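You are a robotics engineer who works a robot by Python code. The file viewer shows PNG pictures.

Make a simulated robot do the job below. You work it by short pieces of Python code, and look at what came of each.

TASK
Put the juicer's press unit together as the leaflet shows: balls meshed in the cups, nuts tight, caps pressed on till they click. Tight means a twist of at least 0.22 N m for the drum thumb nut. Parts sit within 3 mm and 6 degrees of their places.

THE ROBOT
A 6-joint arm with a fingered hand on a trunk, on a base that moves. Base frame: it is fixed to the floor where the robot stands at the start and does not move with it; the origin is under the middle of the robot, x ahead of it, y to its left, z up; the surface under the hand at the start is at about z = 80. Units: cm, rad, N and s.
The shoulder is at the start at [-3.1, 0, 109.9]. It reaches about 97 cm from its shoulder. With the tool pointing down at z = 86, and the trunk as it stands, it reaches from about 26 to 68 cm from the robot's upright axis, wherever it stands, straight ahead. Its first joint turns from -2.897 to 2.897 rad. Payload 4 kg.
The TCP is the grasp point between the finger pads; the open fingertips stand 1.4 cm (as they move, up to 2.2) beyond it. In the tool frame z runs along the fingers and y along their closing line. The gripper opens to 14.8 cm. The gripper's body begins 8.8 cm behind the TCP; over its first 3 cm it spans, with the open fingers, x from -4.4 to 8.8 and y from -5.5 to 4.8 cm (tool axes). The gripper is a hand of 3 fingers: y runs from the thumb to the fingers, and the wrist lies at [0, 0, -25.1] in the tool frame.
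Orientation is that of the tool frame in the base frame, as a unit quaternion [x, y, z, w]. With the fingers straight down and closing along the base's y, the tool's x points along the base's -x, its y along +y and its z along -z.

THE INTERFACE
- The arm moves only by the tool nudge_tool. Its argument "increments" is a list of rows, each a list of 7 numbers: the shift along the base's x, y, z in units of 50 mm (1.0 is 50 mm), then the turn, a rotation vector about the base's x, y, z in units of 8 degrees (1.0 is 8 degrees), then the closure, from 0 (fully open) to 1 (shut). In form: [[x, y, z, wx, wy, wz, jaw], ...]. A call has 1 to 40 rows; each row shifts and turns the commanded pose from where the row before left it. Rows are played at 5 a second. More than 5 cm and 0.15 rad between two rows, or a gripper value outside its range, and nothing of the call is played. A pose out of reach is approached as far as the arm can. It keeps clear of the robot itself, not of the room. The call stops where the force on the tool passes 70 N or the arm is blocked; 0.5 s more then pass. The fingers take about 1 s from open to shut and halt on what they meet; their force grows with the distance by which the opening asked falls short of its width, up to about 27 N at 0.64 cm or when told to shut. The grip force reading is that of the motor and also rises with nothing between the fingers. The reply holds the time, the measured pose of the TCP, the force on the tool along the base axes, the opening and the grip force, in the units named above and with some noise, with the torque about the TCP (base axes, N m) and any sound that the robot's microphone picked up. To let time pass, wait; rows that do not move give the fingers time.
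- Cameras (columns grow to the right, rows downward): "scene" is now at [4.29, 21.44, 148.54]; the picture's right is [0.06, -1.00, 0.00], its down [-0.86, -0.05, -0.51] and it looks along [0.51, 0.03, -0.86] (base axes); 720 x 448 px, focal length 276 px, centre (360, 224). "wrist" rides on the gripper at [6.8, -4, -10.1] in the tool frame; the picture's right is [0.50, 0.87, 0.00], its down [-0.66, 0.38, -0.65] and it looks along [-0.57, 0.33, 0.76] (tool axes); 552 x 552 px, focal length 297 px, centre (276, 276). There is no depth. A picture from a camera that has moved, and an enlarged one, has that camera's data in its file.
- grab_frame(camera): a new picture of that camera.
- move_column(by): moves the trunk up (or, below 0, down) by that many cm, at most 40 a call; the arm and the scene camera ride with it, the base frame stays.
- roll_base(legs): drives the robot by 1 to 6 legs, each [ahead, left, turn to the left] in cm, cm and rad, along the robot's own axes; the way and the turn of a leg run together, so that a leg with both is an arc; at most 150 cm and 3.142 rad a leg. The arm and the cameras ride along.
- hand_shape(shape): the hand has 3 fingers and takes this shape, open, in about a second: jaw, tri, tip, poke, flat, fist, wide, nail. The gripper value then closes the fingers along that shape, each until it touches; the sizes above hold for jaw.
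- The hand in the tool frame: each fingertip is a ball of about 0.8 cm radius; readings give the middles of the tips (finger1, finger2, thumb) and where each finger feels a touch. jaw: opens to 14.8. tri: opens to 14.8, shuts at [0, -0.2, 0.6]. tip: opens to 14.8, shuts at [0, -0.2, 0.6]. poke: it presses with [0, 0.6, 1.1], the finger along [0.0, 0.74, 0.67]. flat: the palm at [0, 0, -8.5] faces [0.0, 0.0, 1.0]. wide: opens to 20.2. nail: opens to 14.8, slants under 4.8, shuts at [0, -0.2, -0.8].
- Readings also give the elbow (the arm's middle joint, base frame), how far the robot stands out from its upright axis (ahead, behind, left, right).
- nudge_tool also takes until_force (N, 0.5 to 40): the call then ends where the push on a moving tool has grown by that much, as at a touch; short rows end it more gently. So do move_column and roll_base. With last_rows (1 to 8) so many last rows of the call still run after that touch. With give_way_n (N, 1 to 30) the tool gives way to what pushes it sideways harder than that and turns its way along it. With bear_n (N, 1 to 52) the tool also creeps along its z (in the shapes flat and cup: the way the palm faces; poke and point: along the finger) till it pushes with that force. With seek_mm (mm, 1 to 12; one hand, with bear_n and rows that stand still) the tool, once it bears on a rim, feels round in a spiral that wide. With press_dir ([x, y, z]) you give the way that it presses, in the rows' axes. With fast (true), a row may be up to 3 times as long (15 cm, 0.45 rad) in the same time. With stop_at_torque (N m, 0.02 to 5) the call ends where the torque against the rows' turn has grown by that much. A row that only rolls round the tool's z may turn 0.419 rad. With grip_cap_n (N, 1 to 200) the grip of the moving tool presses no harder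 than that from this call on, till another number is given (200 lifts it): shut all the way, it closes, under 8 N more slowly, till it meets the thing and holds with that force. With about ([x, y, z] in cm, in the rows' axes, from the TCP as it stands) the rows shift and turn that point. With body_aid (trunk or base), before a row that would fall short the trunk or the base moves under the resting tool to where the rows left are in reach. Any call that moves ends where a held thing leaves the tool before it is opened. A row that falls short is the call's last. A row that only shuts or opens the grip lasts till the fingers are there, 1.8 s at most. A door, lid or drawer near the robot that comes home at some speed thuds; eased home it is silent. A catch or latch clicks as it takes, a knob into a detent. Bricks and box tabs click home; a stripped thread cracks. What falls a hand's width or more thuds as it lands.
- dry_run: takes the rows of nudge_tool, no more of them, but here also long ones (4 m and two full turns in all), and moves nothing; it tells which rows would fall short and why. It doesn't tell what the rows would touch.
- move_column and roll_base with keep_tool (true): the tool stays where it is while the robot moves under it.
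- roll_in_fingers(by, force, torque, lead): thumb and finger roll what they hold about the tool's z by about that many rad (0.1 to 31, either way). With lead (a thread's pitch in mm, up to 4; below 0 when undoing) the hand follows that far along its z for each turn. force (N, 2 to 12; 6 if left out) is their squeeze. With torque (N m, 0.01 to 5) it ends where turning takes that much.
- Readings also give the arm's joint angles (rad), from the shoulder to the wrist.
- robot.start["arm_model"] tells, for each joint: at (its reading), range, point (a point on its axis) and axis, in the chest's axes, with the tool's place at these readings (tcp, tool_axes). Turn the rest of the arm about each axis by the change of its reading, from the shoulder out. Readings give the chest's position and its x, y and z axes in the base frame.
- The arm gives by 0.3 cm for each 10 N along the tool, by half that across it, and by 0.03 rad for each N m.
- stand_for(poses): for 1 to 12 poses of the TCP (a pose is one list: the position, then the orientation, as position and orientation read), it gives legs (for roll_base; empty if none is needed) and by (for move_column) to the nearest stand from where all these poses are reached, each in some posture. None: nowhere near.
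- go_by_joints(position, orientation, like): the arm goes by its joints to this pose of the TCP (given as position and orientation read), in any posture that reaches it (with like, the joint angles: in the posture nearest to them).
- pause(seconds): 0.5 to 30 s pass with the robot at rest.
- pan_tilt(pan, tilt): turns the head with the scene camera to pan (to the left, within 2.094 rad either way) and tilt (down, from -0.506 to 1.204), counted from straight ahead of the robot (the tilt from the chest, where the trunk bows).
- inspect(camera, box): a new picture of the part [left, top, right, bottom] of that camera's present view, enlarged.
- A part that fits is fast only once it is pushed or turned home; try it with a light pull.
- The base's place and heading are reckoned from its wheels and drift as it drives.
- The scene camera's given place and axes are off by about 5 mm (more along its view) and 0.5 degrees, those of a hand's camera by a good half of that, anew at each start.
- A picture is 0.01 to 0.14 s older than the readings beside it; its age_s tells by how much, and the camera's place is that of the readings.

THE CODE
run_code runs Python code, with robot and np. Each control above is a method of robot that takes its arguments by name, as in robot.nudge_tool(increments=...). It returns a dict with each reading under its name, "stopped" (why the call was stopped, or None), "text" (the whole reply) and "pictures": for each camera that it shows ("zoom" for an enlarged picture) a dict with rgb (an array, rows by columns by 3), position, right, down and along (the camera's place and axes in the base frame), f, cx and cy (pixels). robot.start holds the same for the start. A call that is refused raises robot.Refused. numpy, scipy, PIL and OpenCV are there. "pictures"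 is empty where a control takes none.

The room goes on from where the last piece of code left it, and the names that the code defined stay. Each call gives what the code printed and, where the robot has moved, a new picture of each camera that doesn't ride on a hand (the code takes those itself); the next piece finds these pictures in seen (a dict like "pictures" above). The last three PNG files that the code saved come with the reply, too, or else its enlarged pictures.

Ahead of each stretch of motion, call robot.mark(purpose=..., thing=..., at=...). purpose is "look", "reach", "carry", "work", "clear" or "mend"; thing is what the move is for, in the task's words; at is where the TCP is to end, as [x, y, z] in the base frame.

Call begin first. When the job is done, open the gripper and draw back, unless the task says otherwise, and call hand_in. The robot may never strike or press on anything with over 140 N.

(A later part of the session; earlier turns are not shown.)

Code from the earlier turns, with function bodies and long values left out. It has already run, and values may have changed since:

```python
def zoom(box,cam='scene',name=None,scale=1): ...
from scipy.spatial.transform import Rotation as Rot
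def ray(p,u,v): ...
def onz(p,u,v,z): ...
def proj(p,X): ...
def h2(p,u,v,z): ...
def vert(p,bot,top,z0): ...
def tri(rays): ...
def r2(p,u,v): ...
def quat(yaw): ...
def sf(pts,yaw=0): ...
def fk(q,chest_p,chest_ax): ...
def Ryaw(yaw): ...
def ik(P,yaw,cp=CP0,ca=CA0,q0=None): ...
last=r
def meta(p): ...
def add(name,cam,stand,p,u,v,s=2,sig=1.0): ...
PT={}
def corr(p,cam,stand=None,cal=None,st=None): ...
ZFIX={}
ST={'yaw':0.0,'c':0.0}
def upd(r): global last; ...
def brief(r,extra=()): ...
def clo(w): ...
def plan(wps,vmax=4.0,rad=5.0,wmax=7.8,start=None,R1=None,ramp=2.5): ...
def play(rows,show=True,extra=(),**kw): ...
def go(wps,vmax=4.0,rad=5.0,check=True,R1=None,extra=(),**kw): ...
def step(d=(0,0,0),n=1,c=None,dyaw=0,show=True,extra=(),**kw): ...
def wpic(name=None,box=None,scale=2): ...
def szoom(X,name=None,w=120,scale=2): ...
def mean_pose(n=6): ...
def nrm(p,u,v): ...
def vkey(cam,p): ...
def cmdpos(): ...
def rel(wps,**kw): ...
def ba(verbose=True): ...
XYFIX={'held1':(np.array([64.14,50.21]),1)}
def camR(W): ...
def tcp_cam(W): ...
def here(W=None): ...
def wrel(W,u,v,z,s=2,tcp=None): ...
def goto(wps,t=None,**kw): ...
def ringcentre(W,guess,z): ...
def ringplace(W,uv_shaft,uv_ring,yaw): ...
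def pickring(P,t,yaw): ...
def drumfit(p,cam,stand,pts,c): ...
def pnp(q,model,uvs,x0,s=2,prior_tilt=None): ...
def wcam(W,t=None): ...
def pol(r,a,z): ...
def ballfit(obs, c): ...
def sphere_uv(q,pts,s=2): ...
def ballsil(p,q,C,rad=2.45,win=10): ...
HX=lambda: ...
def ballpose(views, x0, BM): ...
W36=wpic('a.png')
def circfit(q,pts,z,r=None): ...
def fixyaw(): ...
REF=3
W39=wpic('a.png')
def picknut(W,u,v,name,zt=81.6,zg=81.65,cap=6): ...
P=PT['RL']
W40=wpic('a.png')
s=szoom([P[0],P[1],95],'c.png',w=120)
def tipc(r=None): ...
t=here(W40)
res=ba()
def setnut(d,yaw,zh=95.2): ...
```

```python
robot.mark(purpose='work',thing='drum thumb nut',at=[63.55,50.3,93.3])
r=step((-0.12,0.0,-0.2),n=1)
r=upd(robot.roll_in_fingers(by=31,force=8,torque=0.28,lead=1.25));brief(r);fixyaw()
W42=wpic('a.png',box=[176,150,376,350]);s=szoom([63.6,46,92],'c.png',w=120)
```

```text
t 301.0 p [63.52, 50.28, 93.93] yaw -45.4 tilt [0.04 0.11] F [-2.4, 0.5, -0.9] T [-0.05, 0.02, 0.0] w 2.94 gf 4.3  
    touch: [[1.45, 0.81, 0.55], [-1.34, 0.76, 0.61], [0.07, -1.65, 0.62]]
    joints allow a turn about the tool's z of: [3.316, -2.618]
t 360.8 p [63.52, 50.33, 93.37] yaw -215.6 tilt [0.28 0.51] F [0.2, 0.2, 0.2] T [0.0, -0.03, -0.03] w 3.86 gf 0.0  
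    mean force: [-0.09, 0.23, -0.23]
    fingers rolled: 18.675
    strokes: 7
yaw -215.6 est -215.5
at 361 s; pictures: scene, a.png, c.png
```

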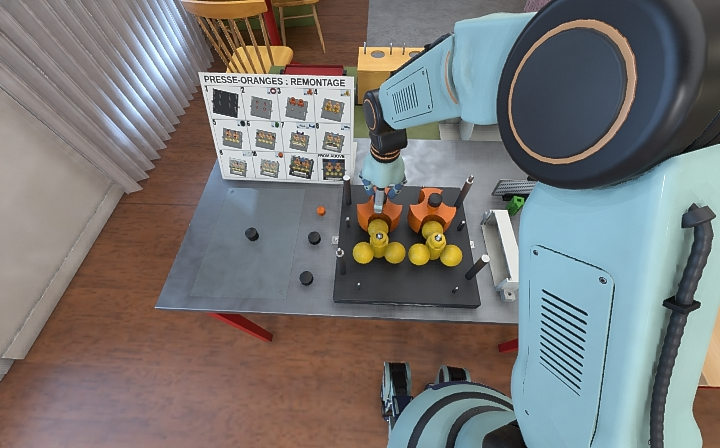

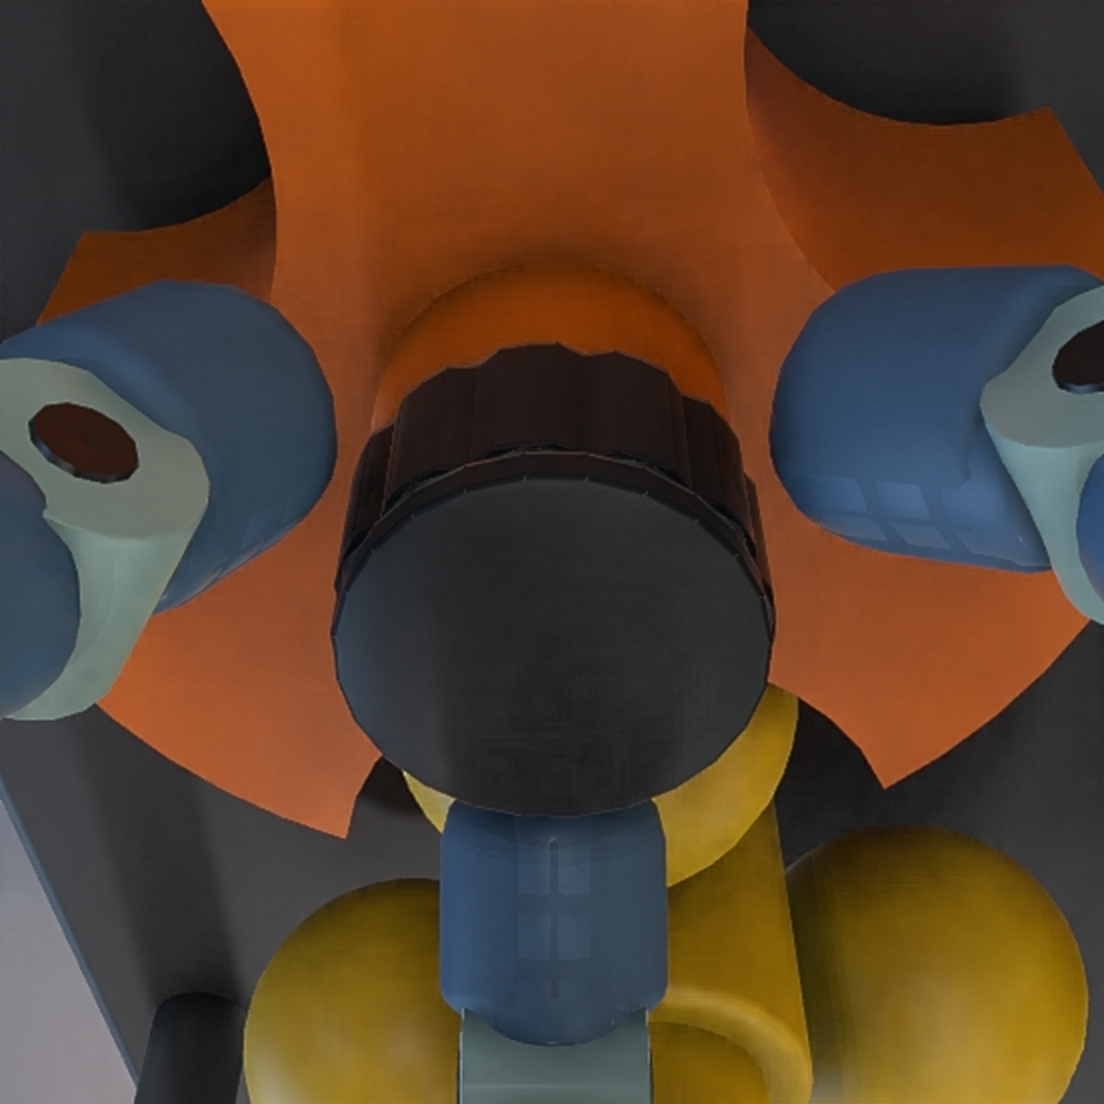

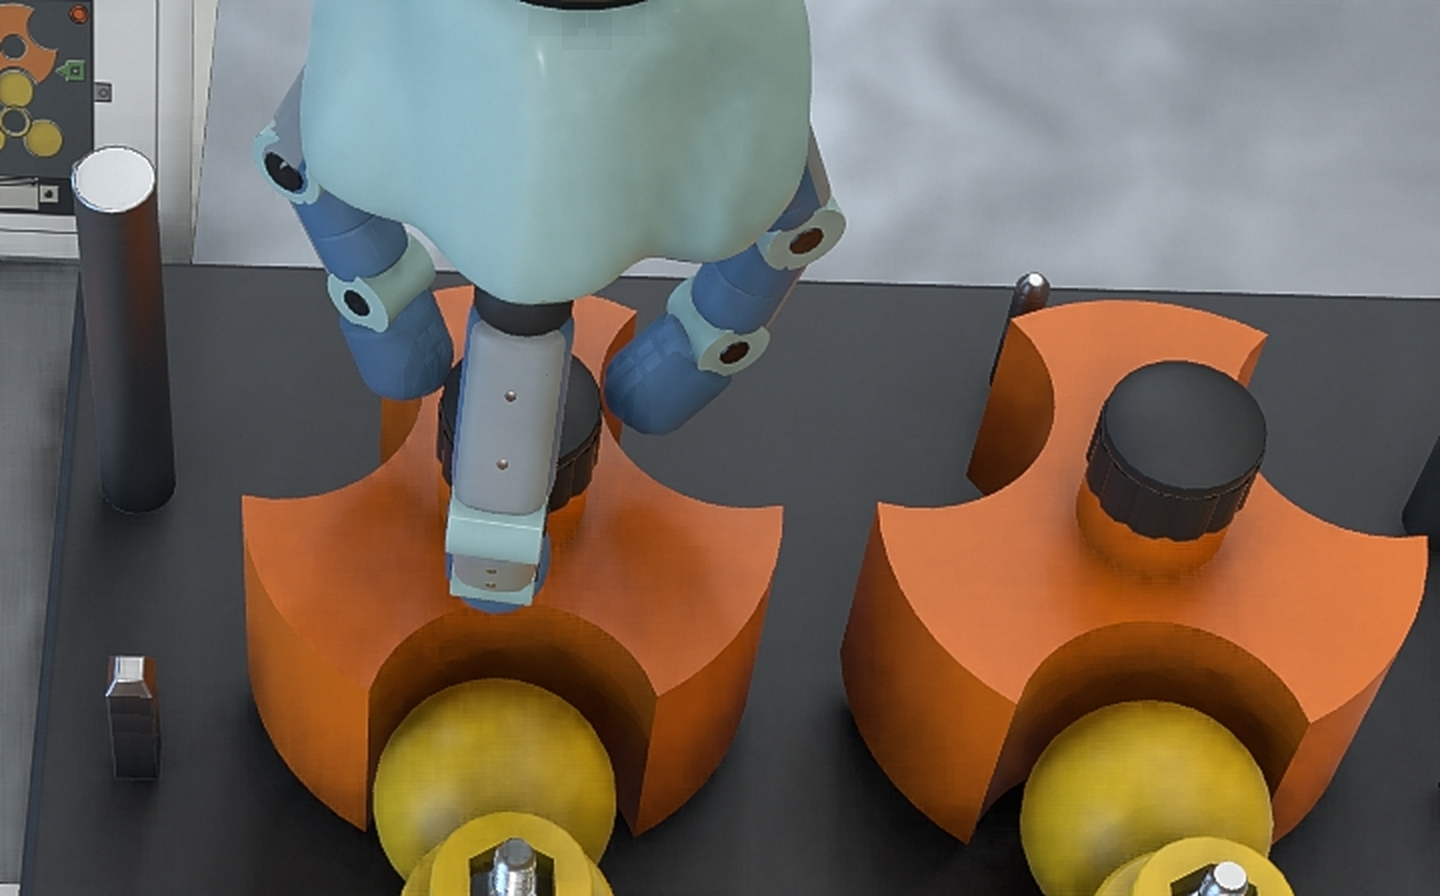

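```python
def roll(deg,c,per=23.5):
    n=int(np.ceil(abs(deg)/per));R=Rot.from_quat(last['orientation']).as_matrix();ax=-R[:,2]
    return [np.r_[0,0,0,ax*deg/n/8,c].tolist()]*n
print(last['text'].split('joint angles')[1].split('\n')[0])
y0=ST['yaw'];r=play(roll(150,clo(4.0)));
r=step(n=2,c=1.0,grip_cap_n=18,extra=('fingertips',))
Wa=wpic('b.png',box=[176,150,376,350])
r=play(roll(-150,1.0,per=8),stop_at_torque=0.28,extra=('fingertips',))
W42=wpic('a.png',box=[176,150,376,350])
```

```text
: [-0.407, 0.436, 0.0, 1.742, -0.073, 0.815, 2.639]
t 362.7 p [63.51, 50.33, 93.33] yaw -65.6 tilt [0.37 0.58] F [0.3, -0.1, -0.4] T [0.03, -0.03, 0.03] w 3.86 gf 0.1  
    joints allow a turn about the tool's z of: [2.967, -2.967]
t 364.2 p [63.44, 50.25, 93.39] yaw -65.8 tilt [0.21 0.54] F [-0.9, -1.4, -0.8] T [-0.01, -0.02, 0.02] w 2.82 gf 17.8  
    mean force: [-0.47, -0.65, 0.06]
    fingertips: [[1.95, 1.15, 0.62], [-1.92, 1.07, 0.61], [0.0, -2.02, 0.63]]
    touch: [[1.45, 0.98, 0.52], [-1.49, 0.92, 0.59], [0.12, -1.57, 0.63]]
    joints allow a turn about the tool's z of: [2.967, -2.967]
t 368.4 p [63.44, 50.34, 93.32] yaw -215.7 tilt [0.36 0.37] F [0.7, -0.3, -1.9] T [-0.03, 0.0, 0.02] w 2.81 gf 17.8  
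    fingertips: [[1.95, 1.15, 0.62], [-1.92, 1.07, 0.61], [0.0, -2.02, 0.63]]
    touch: [[1.45, 0.9, 0.58], [-1.48, 0.77, 0.64], [0.0, -1.56, 0.57]]
    joints allow a turn about the tool's z of: [0.349, -5.585]
at 368 s; pictures: scene, b.png, a.png
```

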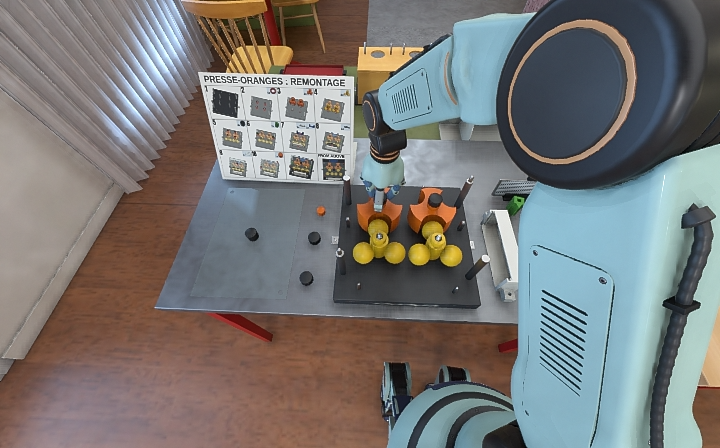

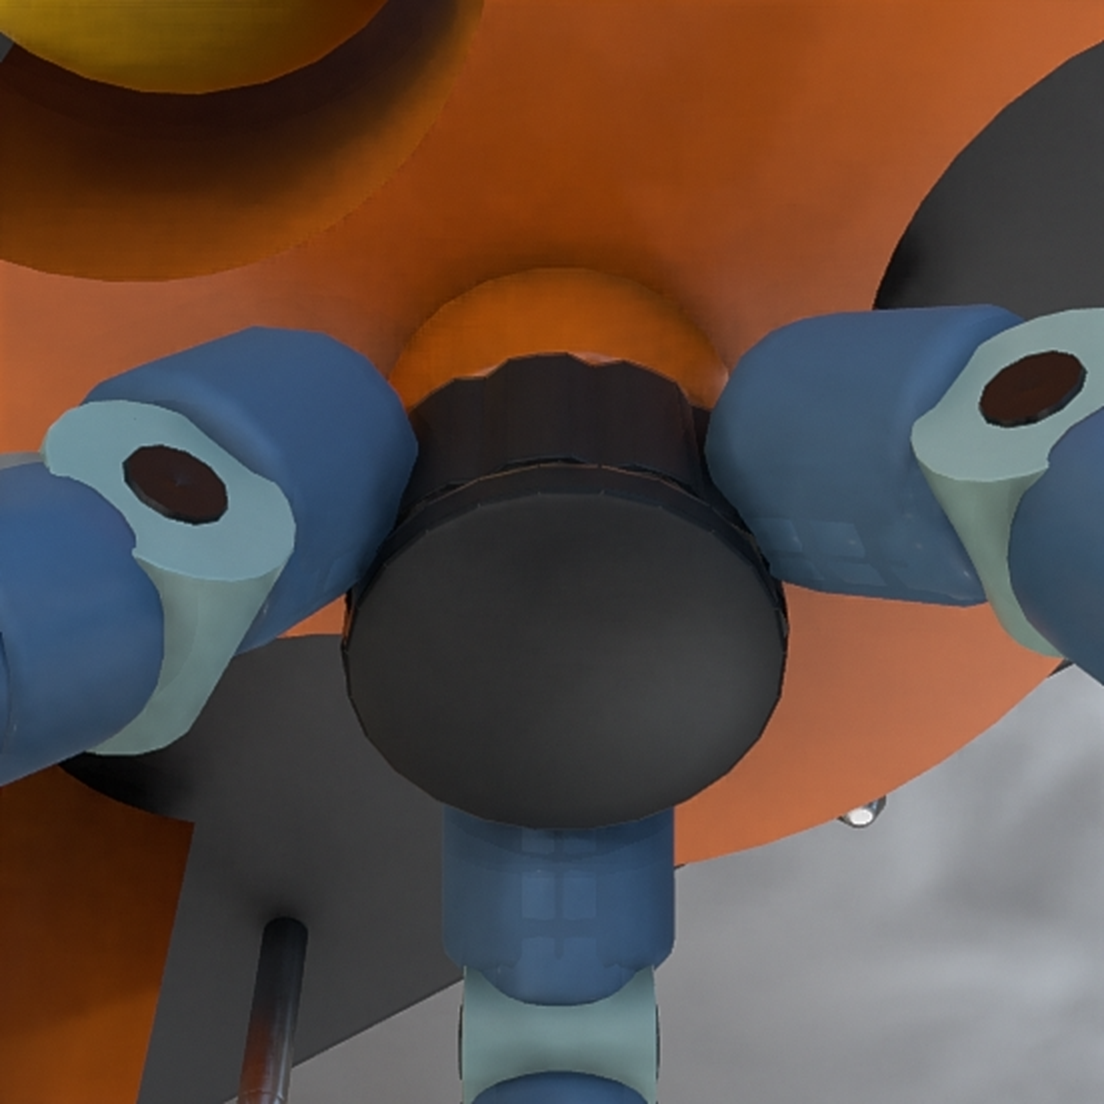

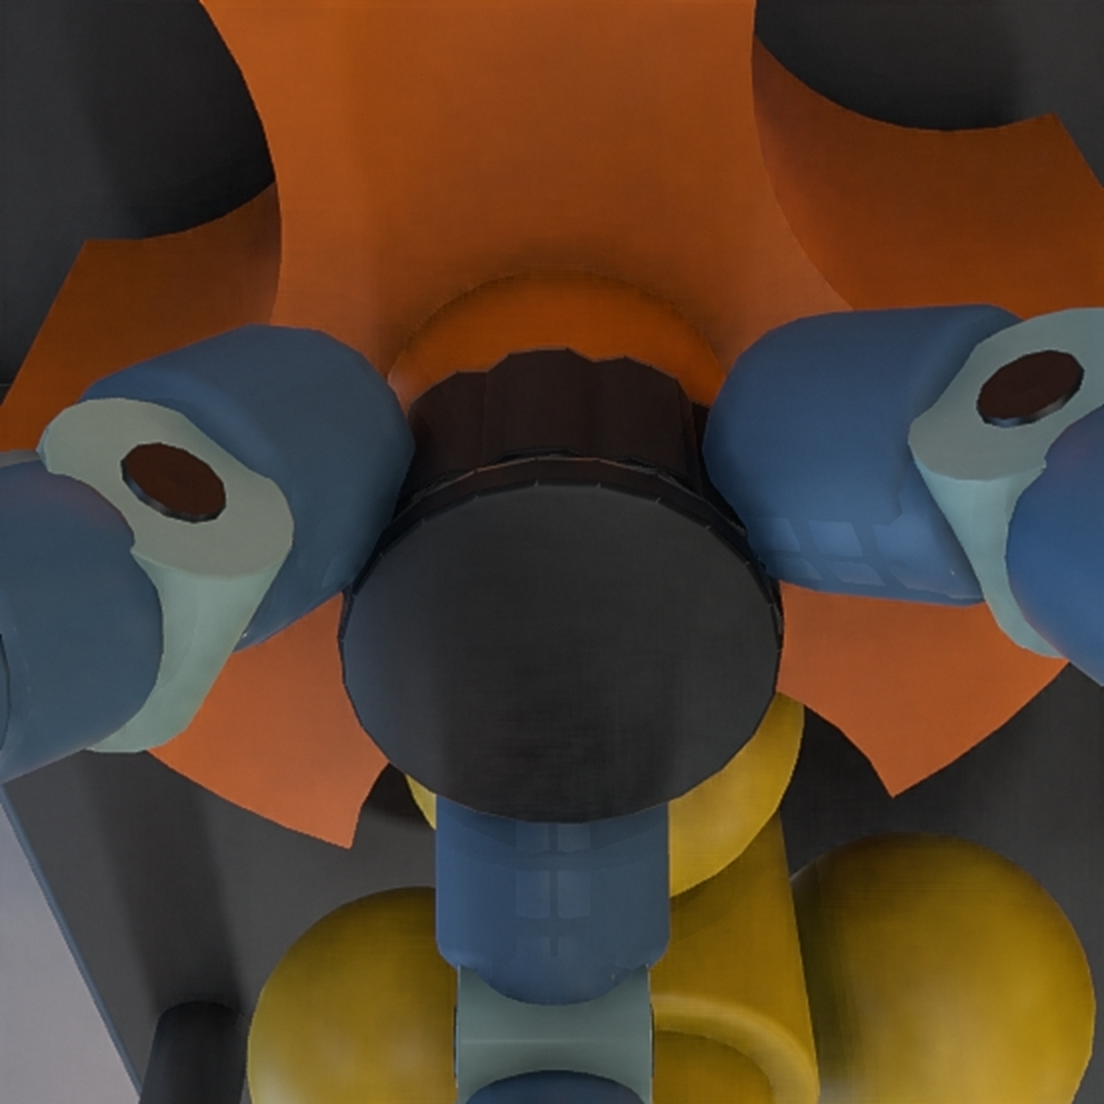

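```python
def stroke(back,fwd,per=10,cap=18,tq=0.28):
    if back:
        play([[0,0,0,0,0,0,clo(4.0)]],show=False)
        y=ST['yaw'];ST['yaw']=y+back;play(roll(back,clo(4.0)),show=False)
        step(n=1,c=1.0,grip_cap_n=cap,show=False)
    rows=[r[:2]+[-0.125*abs(r[5])*8/360/5]+r[3:] for r in roll(-fwd,1.0,per=per)]
    r=play(rows,stop_at_torque=tq,show=False);c=ST['c'];fixyaw();ST['c']=c;brief(r);return r
r=stroke(280,280)
W42=wpic('a.png',box=[176,150,376,350])
```

```text
yaw -193.4 est -193.1
t 380.2 p [63.42, 50.22, 93.24] yaw -193.4 tilt [0.18 0.56] F [1.2, -0.4, -0.5] T [-0.02, 0.07, 0.21] w 2.74 gf 18.1 STOP: stopped in row 27: the torque grew by the amount asked; the commanded pose is now the measured one
    touch: [[1.52, 0.8, 0.52], [-1.39, 0.86, 0.57], [0.03, -1.78, 0.65]]
    joints allow a turn about the tool's z of: [0.698, -5.236]
    stopped in row 27: the torque grew by the amount asked; the commanded pose is now the measured one
at 380 s; pictures: scene, a.png
```

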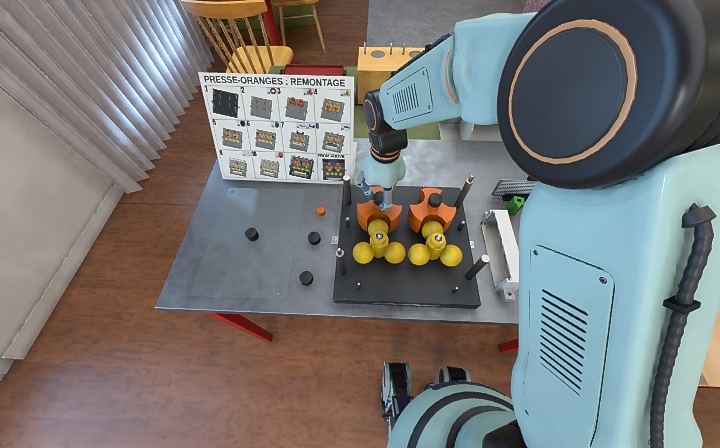

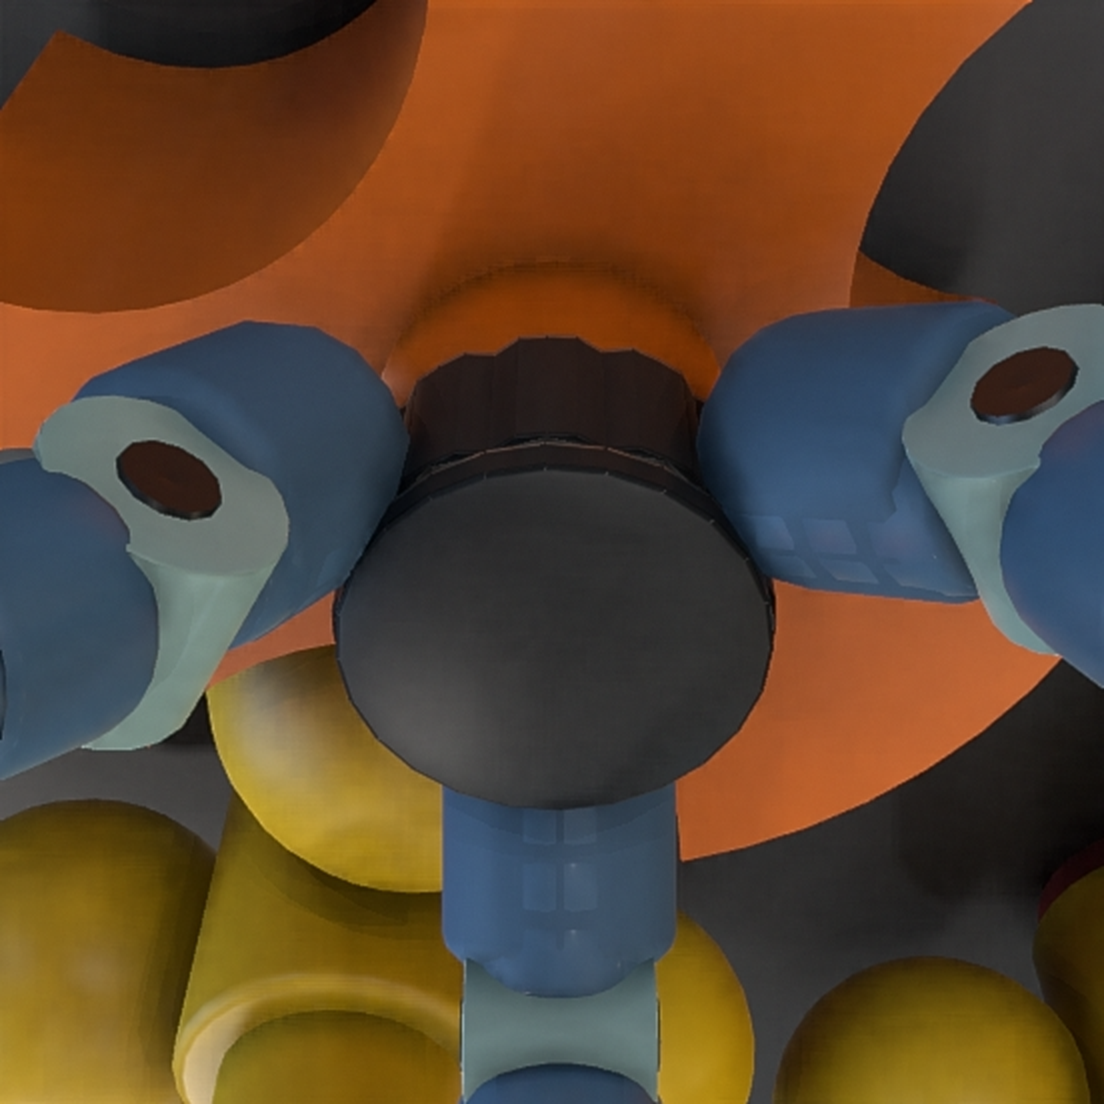

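```python
r=play(roll(-2.5,1.0,per=1.25)+[[0,0,0,0,0,0,1]]*2,stop_at_torque=0.14)
```

```text
t 381.5 p [63.41, 50.22, 93.23] yaw -195.9 tilt [0.09 0.68] F [2.1, 0.0, 0.3] T [0.04, 0.0, 0.33] w 2.75 gf 18.0  
    mean force: [2.24, 0.16, 0.21]
    touch: [[1.39, 0.86, 0.56], [-1.39, 0.76, 0.6], [-0.09, -1.74, 0.59]]
    joints allow a turn about the tool's z of: [0.698, -5.236]
at 382 s; pictures: scene
```

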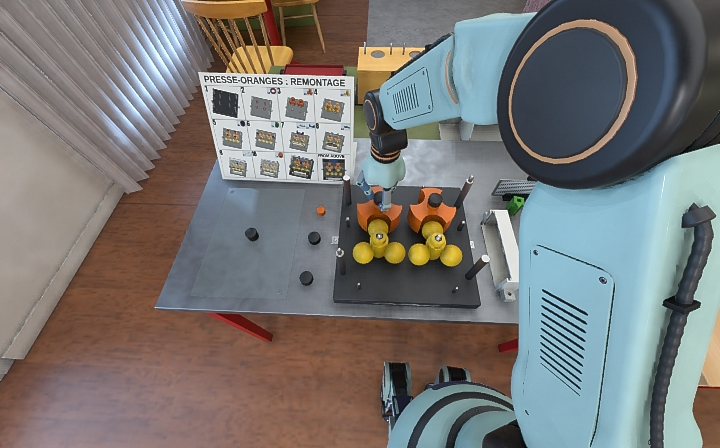

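```python
robot.mark(purpose='clear',thing='drum thumb nut',at=[63.5,50.3,100])
r=step(n=2,c=clo(4.5),show=False)
P=PT['nut4'];robot.mark(purpose='reach',thing='drum thumb nut',at=[P[0],P[1],81.7])
t=here()
r=goto([((t[0],t[1],96.5),ST['yaw'],None),((t[0]-2,t[1]+4,101),ST['yaw']+20,None),((P[0],P[1],100),-120,None),((P[0],P[1],86.5),-90,None)],t=t,rad=4)
W43=wpic('a.png')
```

```text
t 386.5 p [57.49, 67.78, 86.31] yaw -90.0 tilt [0.   0.16] F [-0.5, 0.3, -0.8] T [-0.01, 0.04, -0.03] w 4.46 gf 0.0  
    joints allow a turn about the tool's z of: [2.094, -3.84]
at 386 s; pictures: scene, a.png
```

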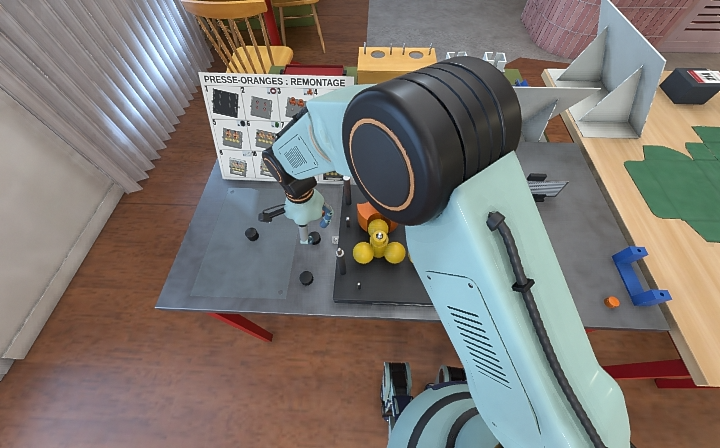

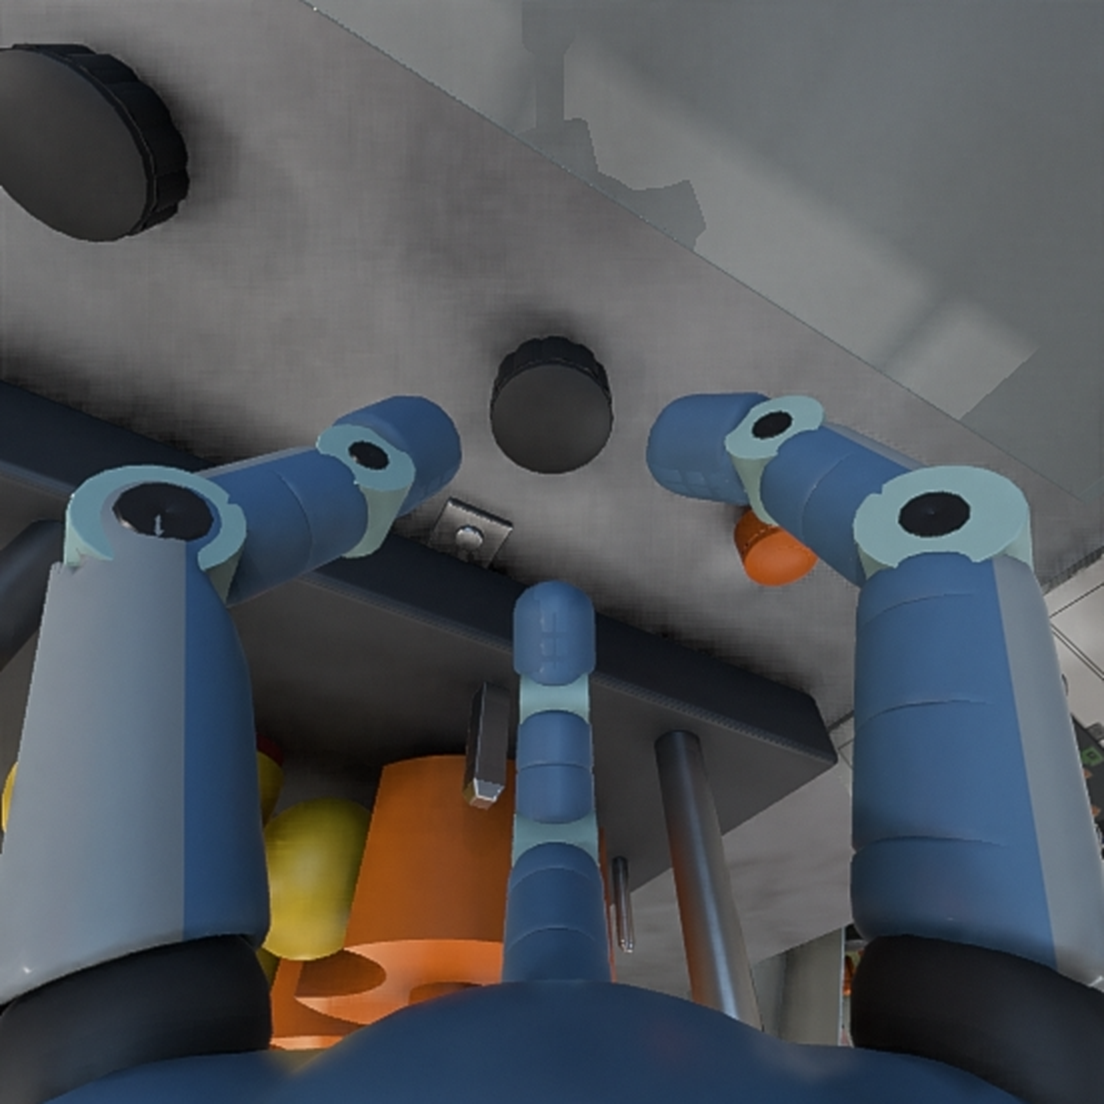

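```python
t=picknut(W43,552,417,'nut4');print(t)
P=PT['FL'];robot.mark(purpose='carry',thing='drum thumb nut',at=[P[0],P[1],93.8])
r=goto([((t[0],t[1],101.5),-70,None),((P[0],P[1],101.5),-10,None),((P[0],P[1],98.2),-10,None)],t=t,rad=4,vmax=3.5,extra=('fingertips',))
W44=wpic('a.png');s=szoom([P[0],P[1],95],'c.png',w=120)
```

```text
seen [57.52 67.88 81.6 ] fit [57.63 67.89 81.5 ]
t 387.6 p [57.66, 67.66, 82.28] yaw -90.2 tilt [-0.08  0.08] F [0.6, 0.4, 0.3] T [0.0, 0.02, 0.02] w 4.46 gf 0.1  
    joints allow a turn about the tool's z of: [2.094, -3.84]
t 390.1 p [57.58, 67.8, 81.78] yaw -90.2 tilt [-0.08  0.08] F [0.1, -0.2, 0.4] T [0.04, -0.02, -0.01] w 2.92 gf 5.8  
    mean force: [0.16, -0.15, -0.03]
    fingertips: [[2.08, 1.28, 0.66], [-1.85, 1.12, 0.61], [-0.1, -2.06, 0.65]]
    touch: [[1.59, 0.89, 0.51], [-1.42, 0.89, 0.56], [-0.04, -1.5, 0.64]]
    joints allow a turn about the tool's z of: [2.094, -3.84]
[57.59 67.86 81.78]
t 393.8 p [53.45, 50.31, 98.16] yaw -10.1 tilt [-0.22  0.13] F [0.6, -0.1, -0.2] T [-0.01, -0.02, 0.01] w 2.92 gf 6.5  
    fingertips: [[1.98, 1.22, 0.53], [-1.9, 1.14, 0.67], [-0.1, -2.06, 0.65]]
    touch: [[1.57, 0.76, 0.59], [-1.4, 0.93, 0.67], [-0.07, -1.56, 0.55]]
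    joints allow a turn about the tool's z of: [3.84, -2.094]
at 394 s; pictures: scene, a.png, c.png
```

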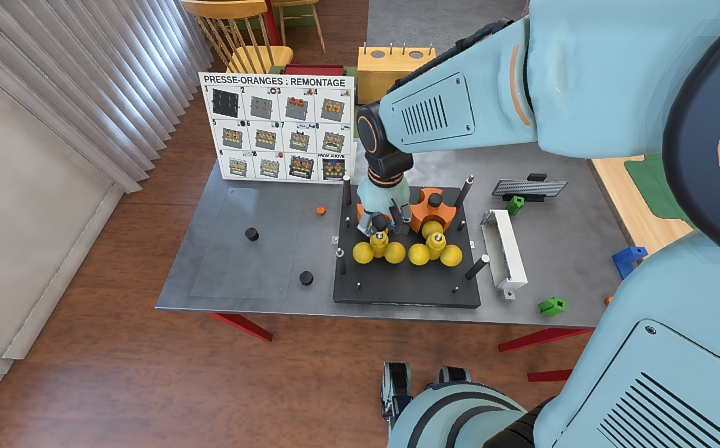

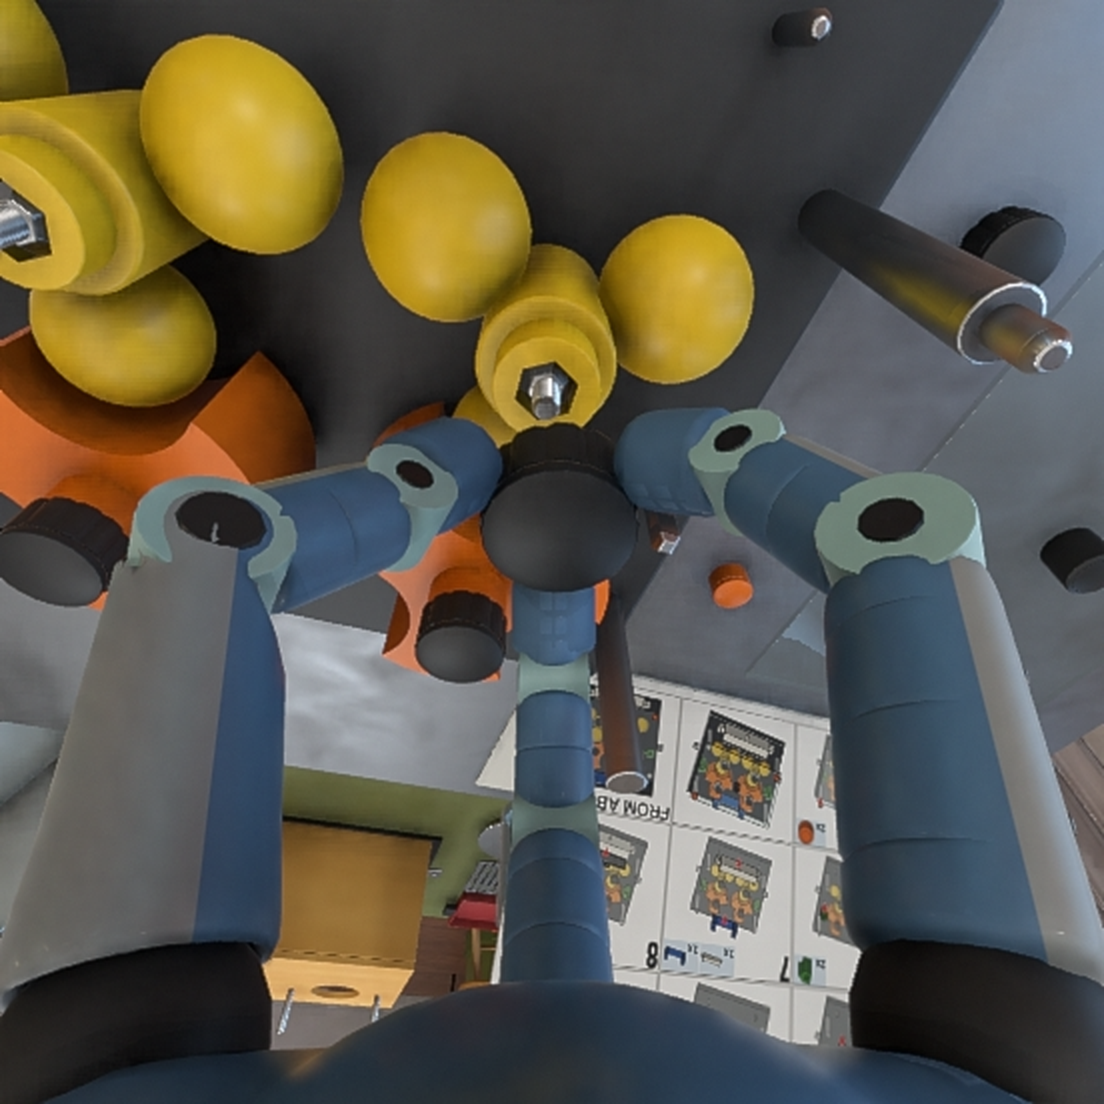

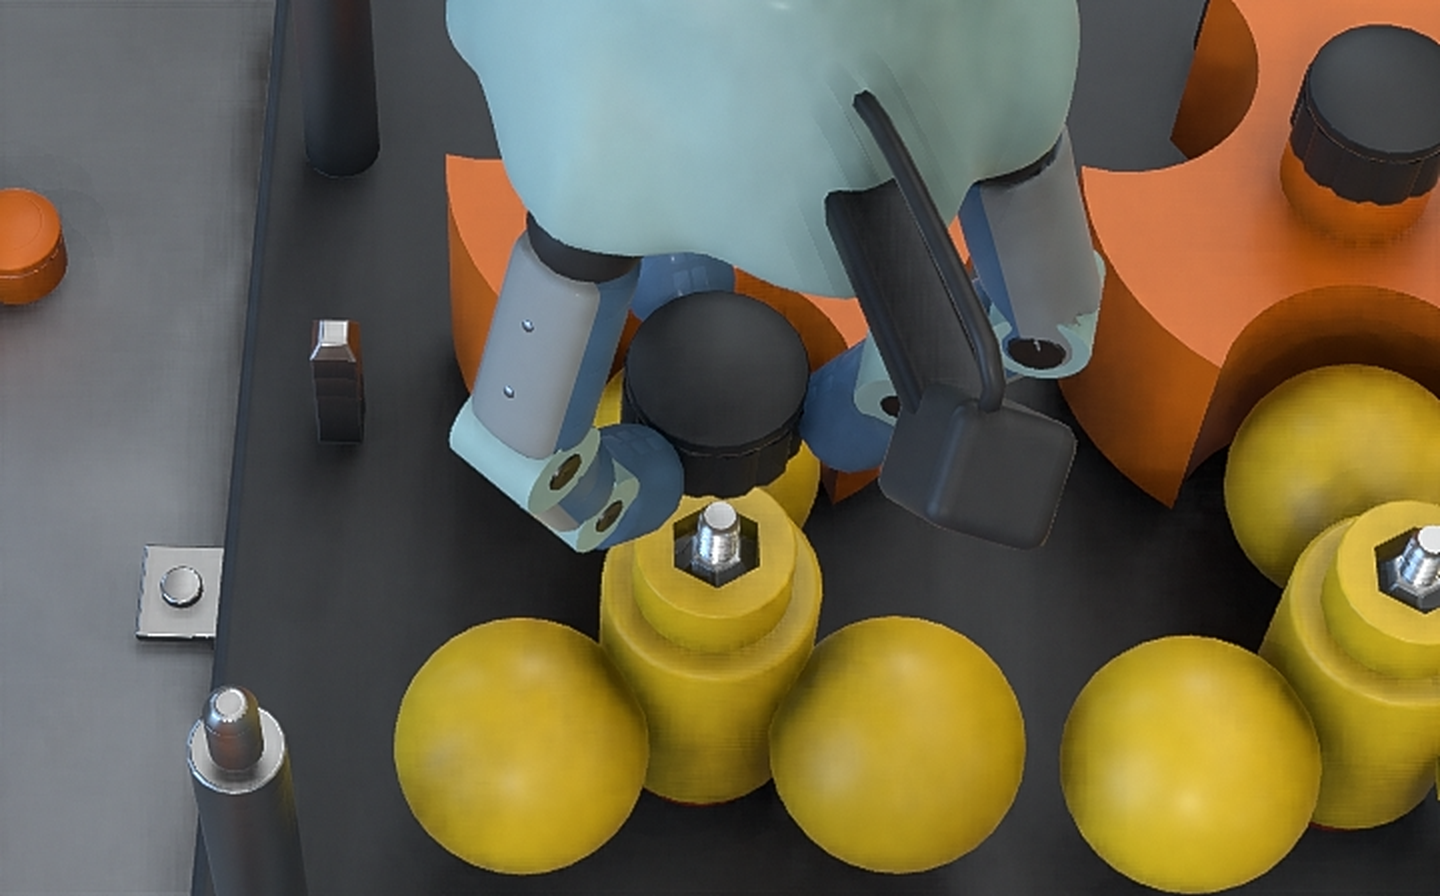

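```python
t=here(W44);print(t,last['position'],cmdpos(),tcp_cam(W44),tipc())
add('heldN3','w',3,W44,560,530,sig=.8);add('heldN3','s',3,s,717,368);XYFIX['heldN3']=((t+tipc())[:2],3);ZFIX['heldN3']=t[2]-0.1;PT['heldN3']=t.copy()
for n,u,v,sg in [('FL',544,409,.8),('postFL',1052,354,1.2),('pinFL',821,26,1),('postRL',626,782,1),('cap1',732,592,1)]: add(n,'w',3,W44,u,v,sig=sg)
for n,u,v in [('FL',720,515),('postFL',230,704),('sqL',334,332)]: add(n,'s',3,s,u,v)
res=ba();d=PT['FL']-PT['heldN3'];print(PT['heldN3'],PT['FL'],d)
assert np.linalg.norm(d[:2])<0.6
r=setnut(d,-10)
W45=wpic('a.png',box=[176,150,376,350])
```

```text
[53.41 50.31 98.17] [53.45, 50.31, 98.16] [53.38 50.18 98.21] [53.38 50.43 98.14] [0.02 0.1  0.  ]
rms 0.4 S [-0.07  0.44 -0.2 ] [ 0.08 -0.8  -0.08] W [-0.15 -0.1   0.42] [0.38 0.32 0.27] {0: ([0.01, 0.57], 0.05), 1: ([-0.17, 0.21], 0.08), 2: ([-0.15, 0.17], 0.08), 3: ([0.0, 0.0], 0.0)}
[53.43 50.49 98.06] [53.4  50.17 92.8 ] [-0.03 -0.32 -5.26]
t 394.9 p [53.47, 49.91, 95.07] yaw -9.6 tilt [0.25 0.21] F [0.0, -0.4, 0.0] T [0.0, 0.01, -0.03] w 2.92 gf 5.7  
    touch: [[1.61, 0.74, 0.48], [-1.44, 0.9, 0.6], [0.1, -1.54, 0.65]]
    joints allow a turn about the tool's z of: [3.84, -2.094]
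t 396.7 p [53.43, 49.98, 93.88] yaw -9.6 tilt [0.25 0.21] F [-2.3, 1.0, 0.0] T [-0.01, 0.01, 0.0] w 2.93 gf 5.8 STOP: stopped in row 7: the force on the tool changed by as much as was asked; the commanded pose now lies on the row's line, as far along as the tool got
    fingertips: [[1.98, 1.22, 0.53], [-1.9, 1.14, 0.67], [-0.1, -2.06, 0.65]]
    touch: [[1.61, 0.82, 0.46], [-1.48, 0.84, 0.59], [-0.05, -1.52, 0.61]]
    joints allow a turn about the tool's z of: [3.84, -2.094]
    stopped in row 7: the force on the tool changed by as much as was asked; the commanded pose now lies on the row's line, as far along as the tool got
[53.33 49.86 93.98]
at 397 s; pictures: scene, a.png
```

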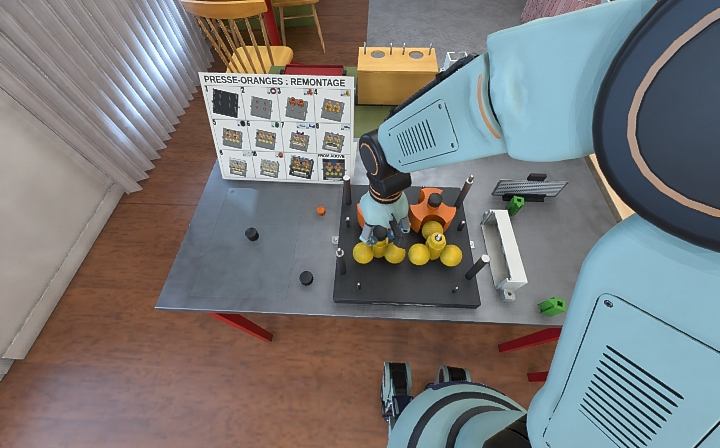

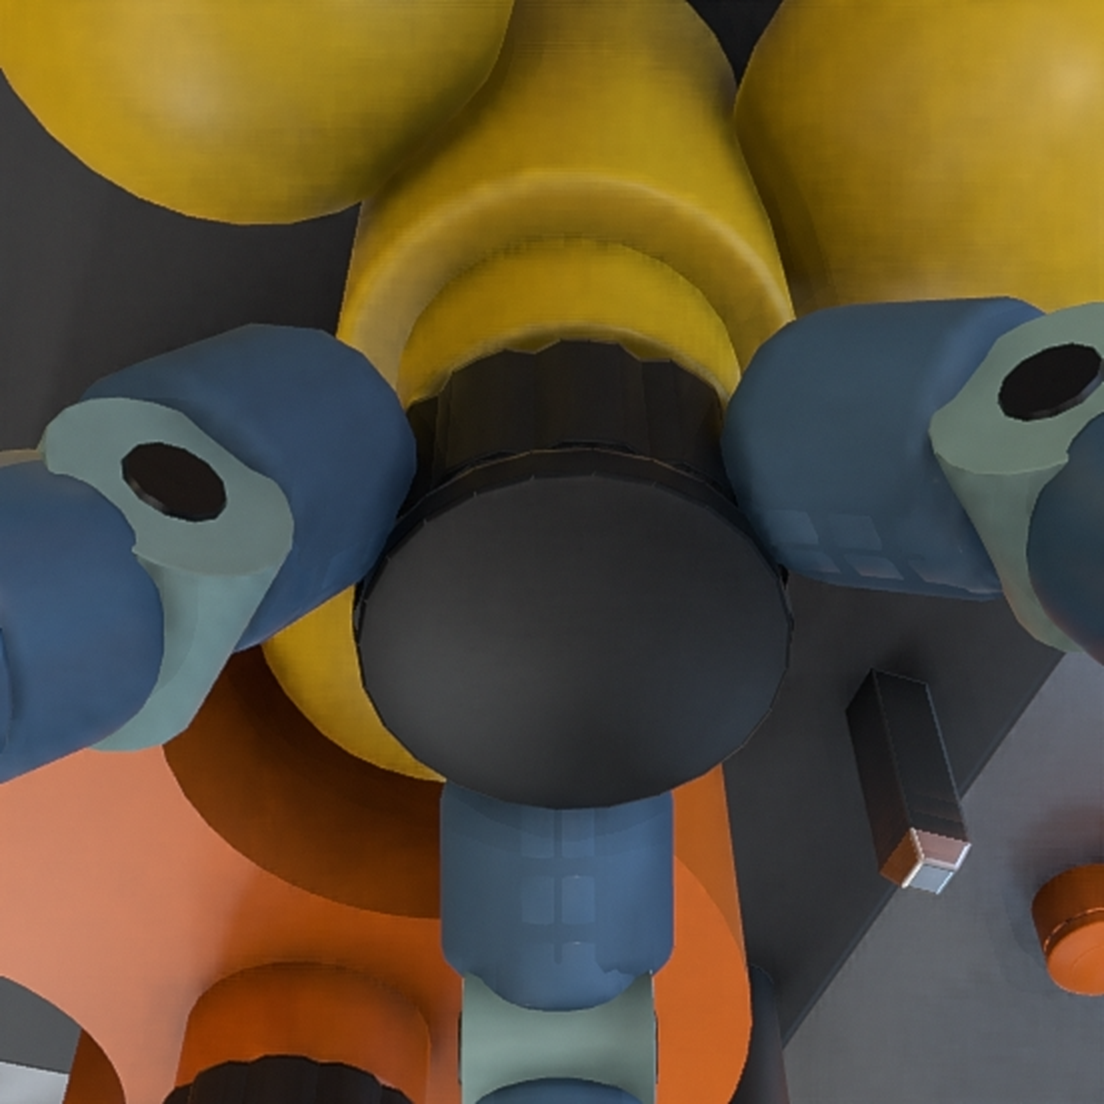

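```python
def turnrows(fwd,per,slow=0,dxy=(0,0)):
    a=[]
    if fwd>slow:
        n=int(np.ceil((fwd-slow)/per));a+=[(fwd-slow)/n]*n
    if slow:
        n=int(np.ceil(slow/8));a+=[slow/n]*n
    return [[dxy[0]*x/fwd/5,dxy[1]*x/fwd/5,-0.125*x/360/5,0,0,-x/8,1.0] for x in a]
def fy():
    c=ST['c'];j=last['joint angles'];est=-np.degrees(j[6]+1.58+j[0]+j[4]*np.cos(j[5]));ST['yaw']+=360*np.round((est-ST['yaw'])/360)
def regrip(to,cap):
    d=to-ST['yaw'];n=int(np.ceil(abs(d)/23.5))
    play([[0,0,0,0,0,0,clo(4.0)]]+[[0,0,0,0,0,d/n/8,clo(4.0)]]*n,show=False);fy()
    step(n=1,c=1.0,grip_cap_n=cap,show=False)
def screw(lo,hi,dxy,total=1470):
    done=0;first=True
    for k in range(7):
        if not first: regrip(hi,10 if done+hi-lo<total-150 else 18)
        y0=ST['yaw'];f=y0-lo
        slow=float(np.clip(done+f-(total-130),0,f))
        if slow>200: f=f-(slow-200);slow=200
        r=play(turnrows(f,8 if first else 21,slow,dxy if first else (0,0)) if first and False else turnrows(f,14 if first else 21,slow,dxy if first else (0,0)),stop_at_torque=0.3,show=False);fy()
        done+=y0-ST['yaw'];first=False;print('turned',round(done));brief(r)
        if r['stopped']: break
    return r
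robot.mark(purpose='work',thing='drum thumb nut',at=[53.35,50.1,93.3])
r=step((-0.06,0.04,-0.12),n=1,show=False)
r=screw(-220,100,(0.02,0.1))
W46=wpic('a.png',box=[176,150,376,350])
```

```text
turned 210
t 401.1 p [53.3, 50.1, 93.77] yaw -220.1 tilt [-0.22  0.08] F [0.6, 1.1, 1.1] T [0.0, -0.01, 0.03] w 2.76 gf 5.6  
    touch: [[1.51, 0.77, 0.53], [-1.35, 0.82, 0.57], [-0.08, -1.57, 0.59]]
    joints allow a turn about the tool's z of: [0.175, -5.76]
turned 530
t 410.3 p [53.38, 50.06, 93.6] yaw -219.8 tilt [-0.28  0.22] F [-0.9, -0.1, 0.2] T [0.01, 0.01, 0.01] w 3.04 gf 10.4  
    touch: [[1.4, 0.86, 0.5], [-1.56, 0.84, 0.45], [-0.08, -1.56, 0.61]]
    joints allow a turn about the tool's z of: [0.175, -5.76]
turned 850
t 418.9 p [53.39, 50.14, 93.42] yaw -220.0 tilt [-0.15 -0.07] F [0.1, 0.1, -1.0] T [0.01, 0.02, 0.04] w 3.05 gf 10.3  
    touch: [[1.39, 0.79, 0.49], [-1.46, 0.88, 0.61], [-0.15, -1.65, 0.56]]
    joints allow a turn about the tool's z of: [0.175, -5.76]
turned 1170
t 427.8 p [53.26, 50.1, 93.28] yaw -219.9 tilt [-0.17  0.55] F [0.2, 0.4, 0.3] T [-0.01, -0.03, -0.01] w 2.93 gf 10.6  
    touch: [[1.43, 0.87, 0.47], [-1.42, 0.76, 0.61], [0.03, -1.54, 0.64]]
    joints allow a turn about the tool's z of: [0.175, -5.76]
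turned 1488
t 440.6 p [53.37, 50.08, 93.12] yaw -218.3 tilt [-0.36  0.  ] F [-0.1, 0.3, 0.2] T [-0.02, -0.03, 0.28] w 3.07 gf 18.2 STOP: stopped in row 28: the torque grew by the amount asked; the commanded pose is now the measured one
    touch: [[1.39, 0.79, 0.57], [-1.44, 0.78, 0.54], [0.02, -1.64, 0.54]]
    joints allow a turn about the tool's z of: [0.175, -5.76]
    stopped in row 28: the torque grew by the amount asked; the commanded pose is now the measured one
at 441 s; pictures: scene, a.png
```

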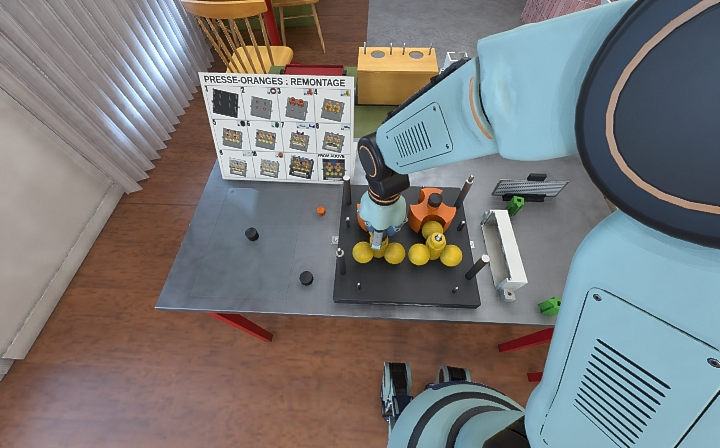

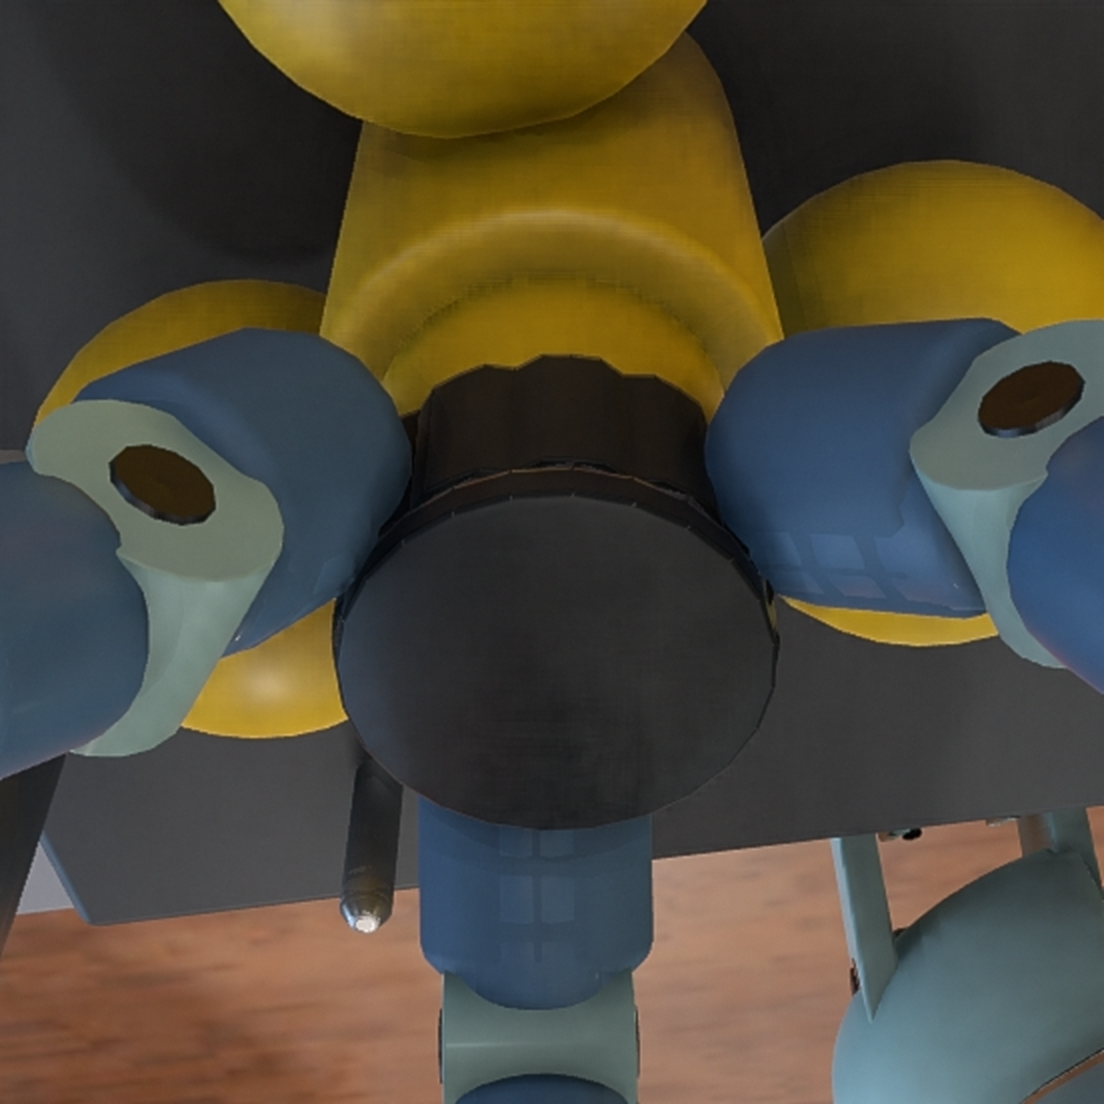

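```python
robot.mark(purpose='clear',thing='drum thumb nut',at=[53.4,50.1,100])
r=step(n=2,c=clo(4.5),show=False)
P=PT['nut3'];robot.mark(purpose='reach',thing='drum thumb nut',at=[P[0],P[1],81.7])
t=here()
r=goto([((t[0],t[1],101.5),-205,None),((P[0],P[1],101.5),-177,None),((P[0],P[1],86.5),-177,None)],t=t,rad=3.5)
W47=wpic('a.png')
```

```text
t 444.7 p [45.82, 68.28, 86.46] yaw -176.8 tilt [-0.23 -0.01] F [0.4, 0.6, -0.4] T [-0.02, 0.0, 0.0] w 4.67 gf 0.0  
    joints allow a turn about the tool's z of: [0.349, -5.585]
at 445 s; pictures: scene, a.png
```

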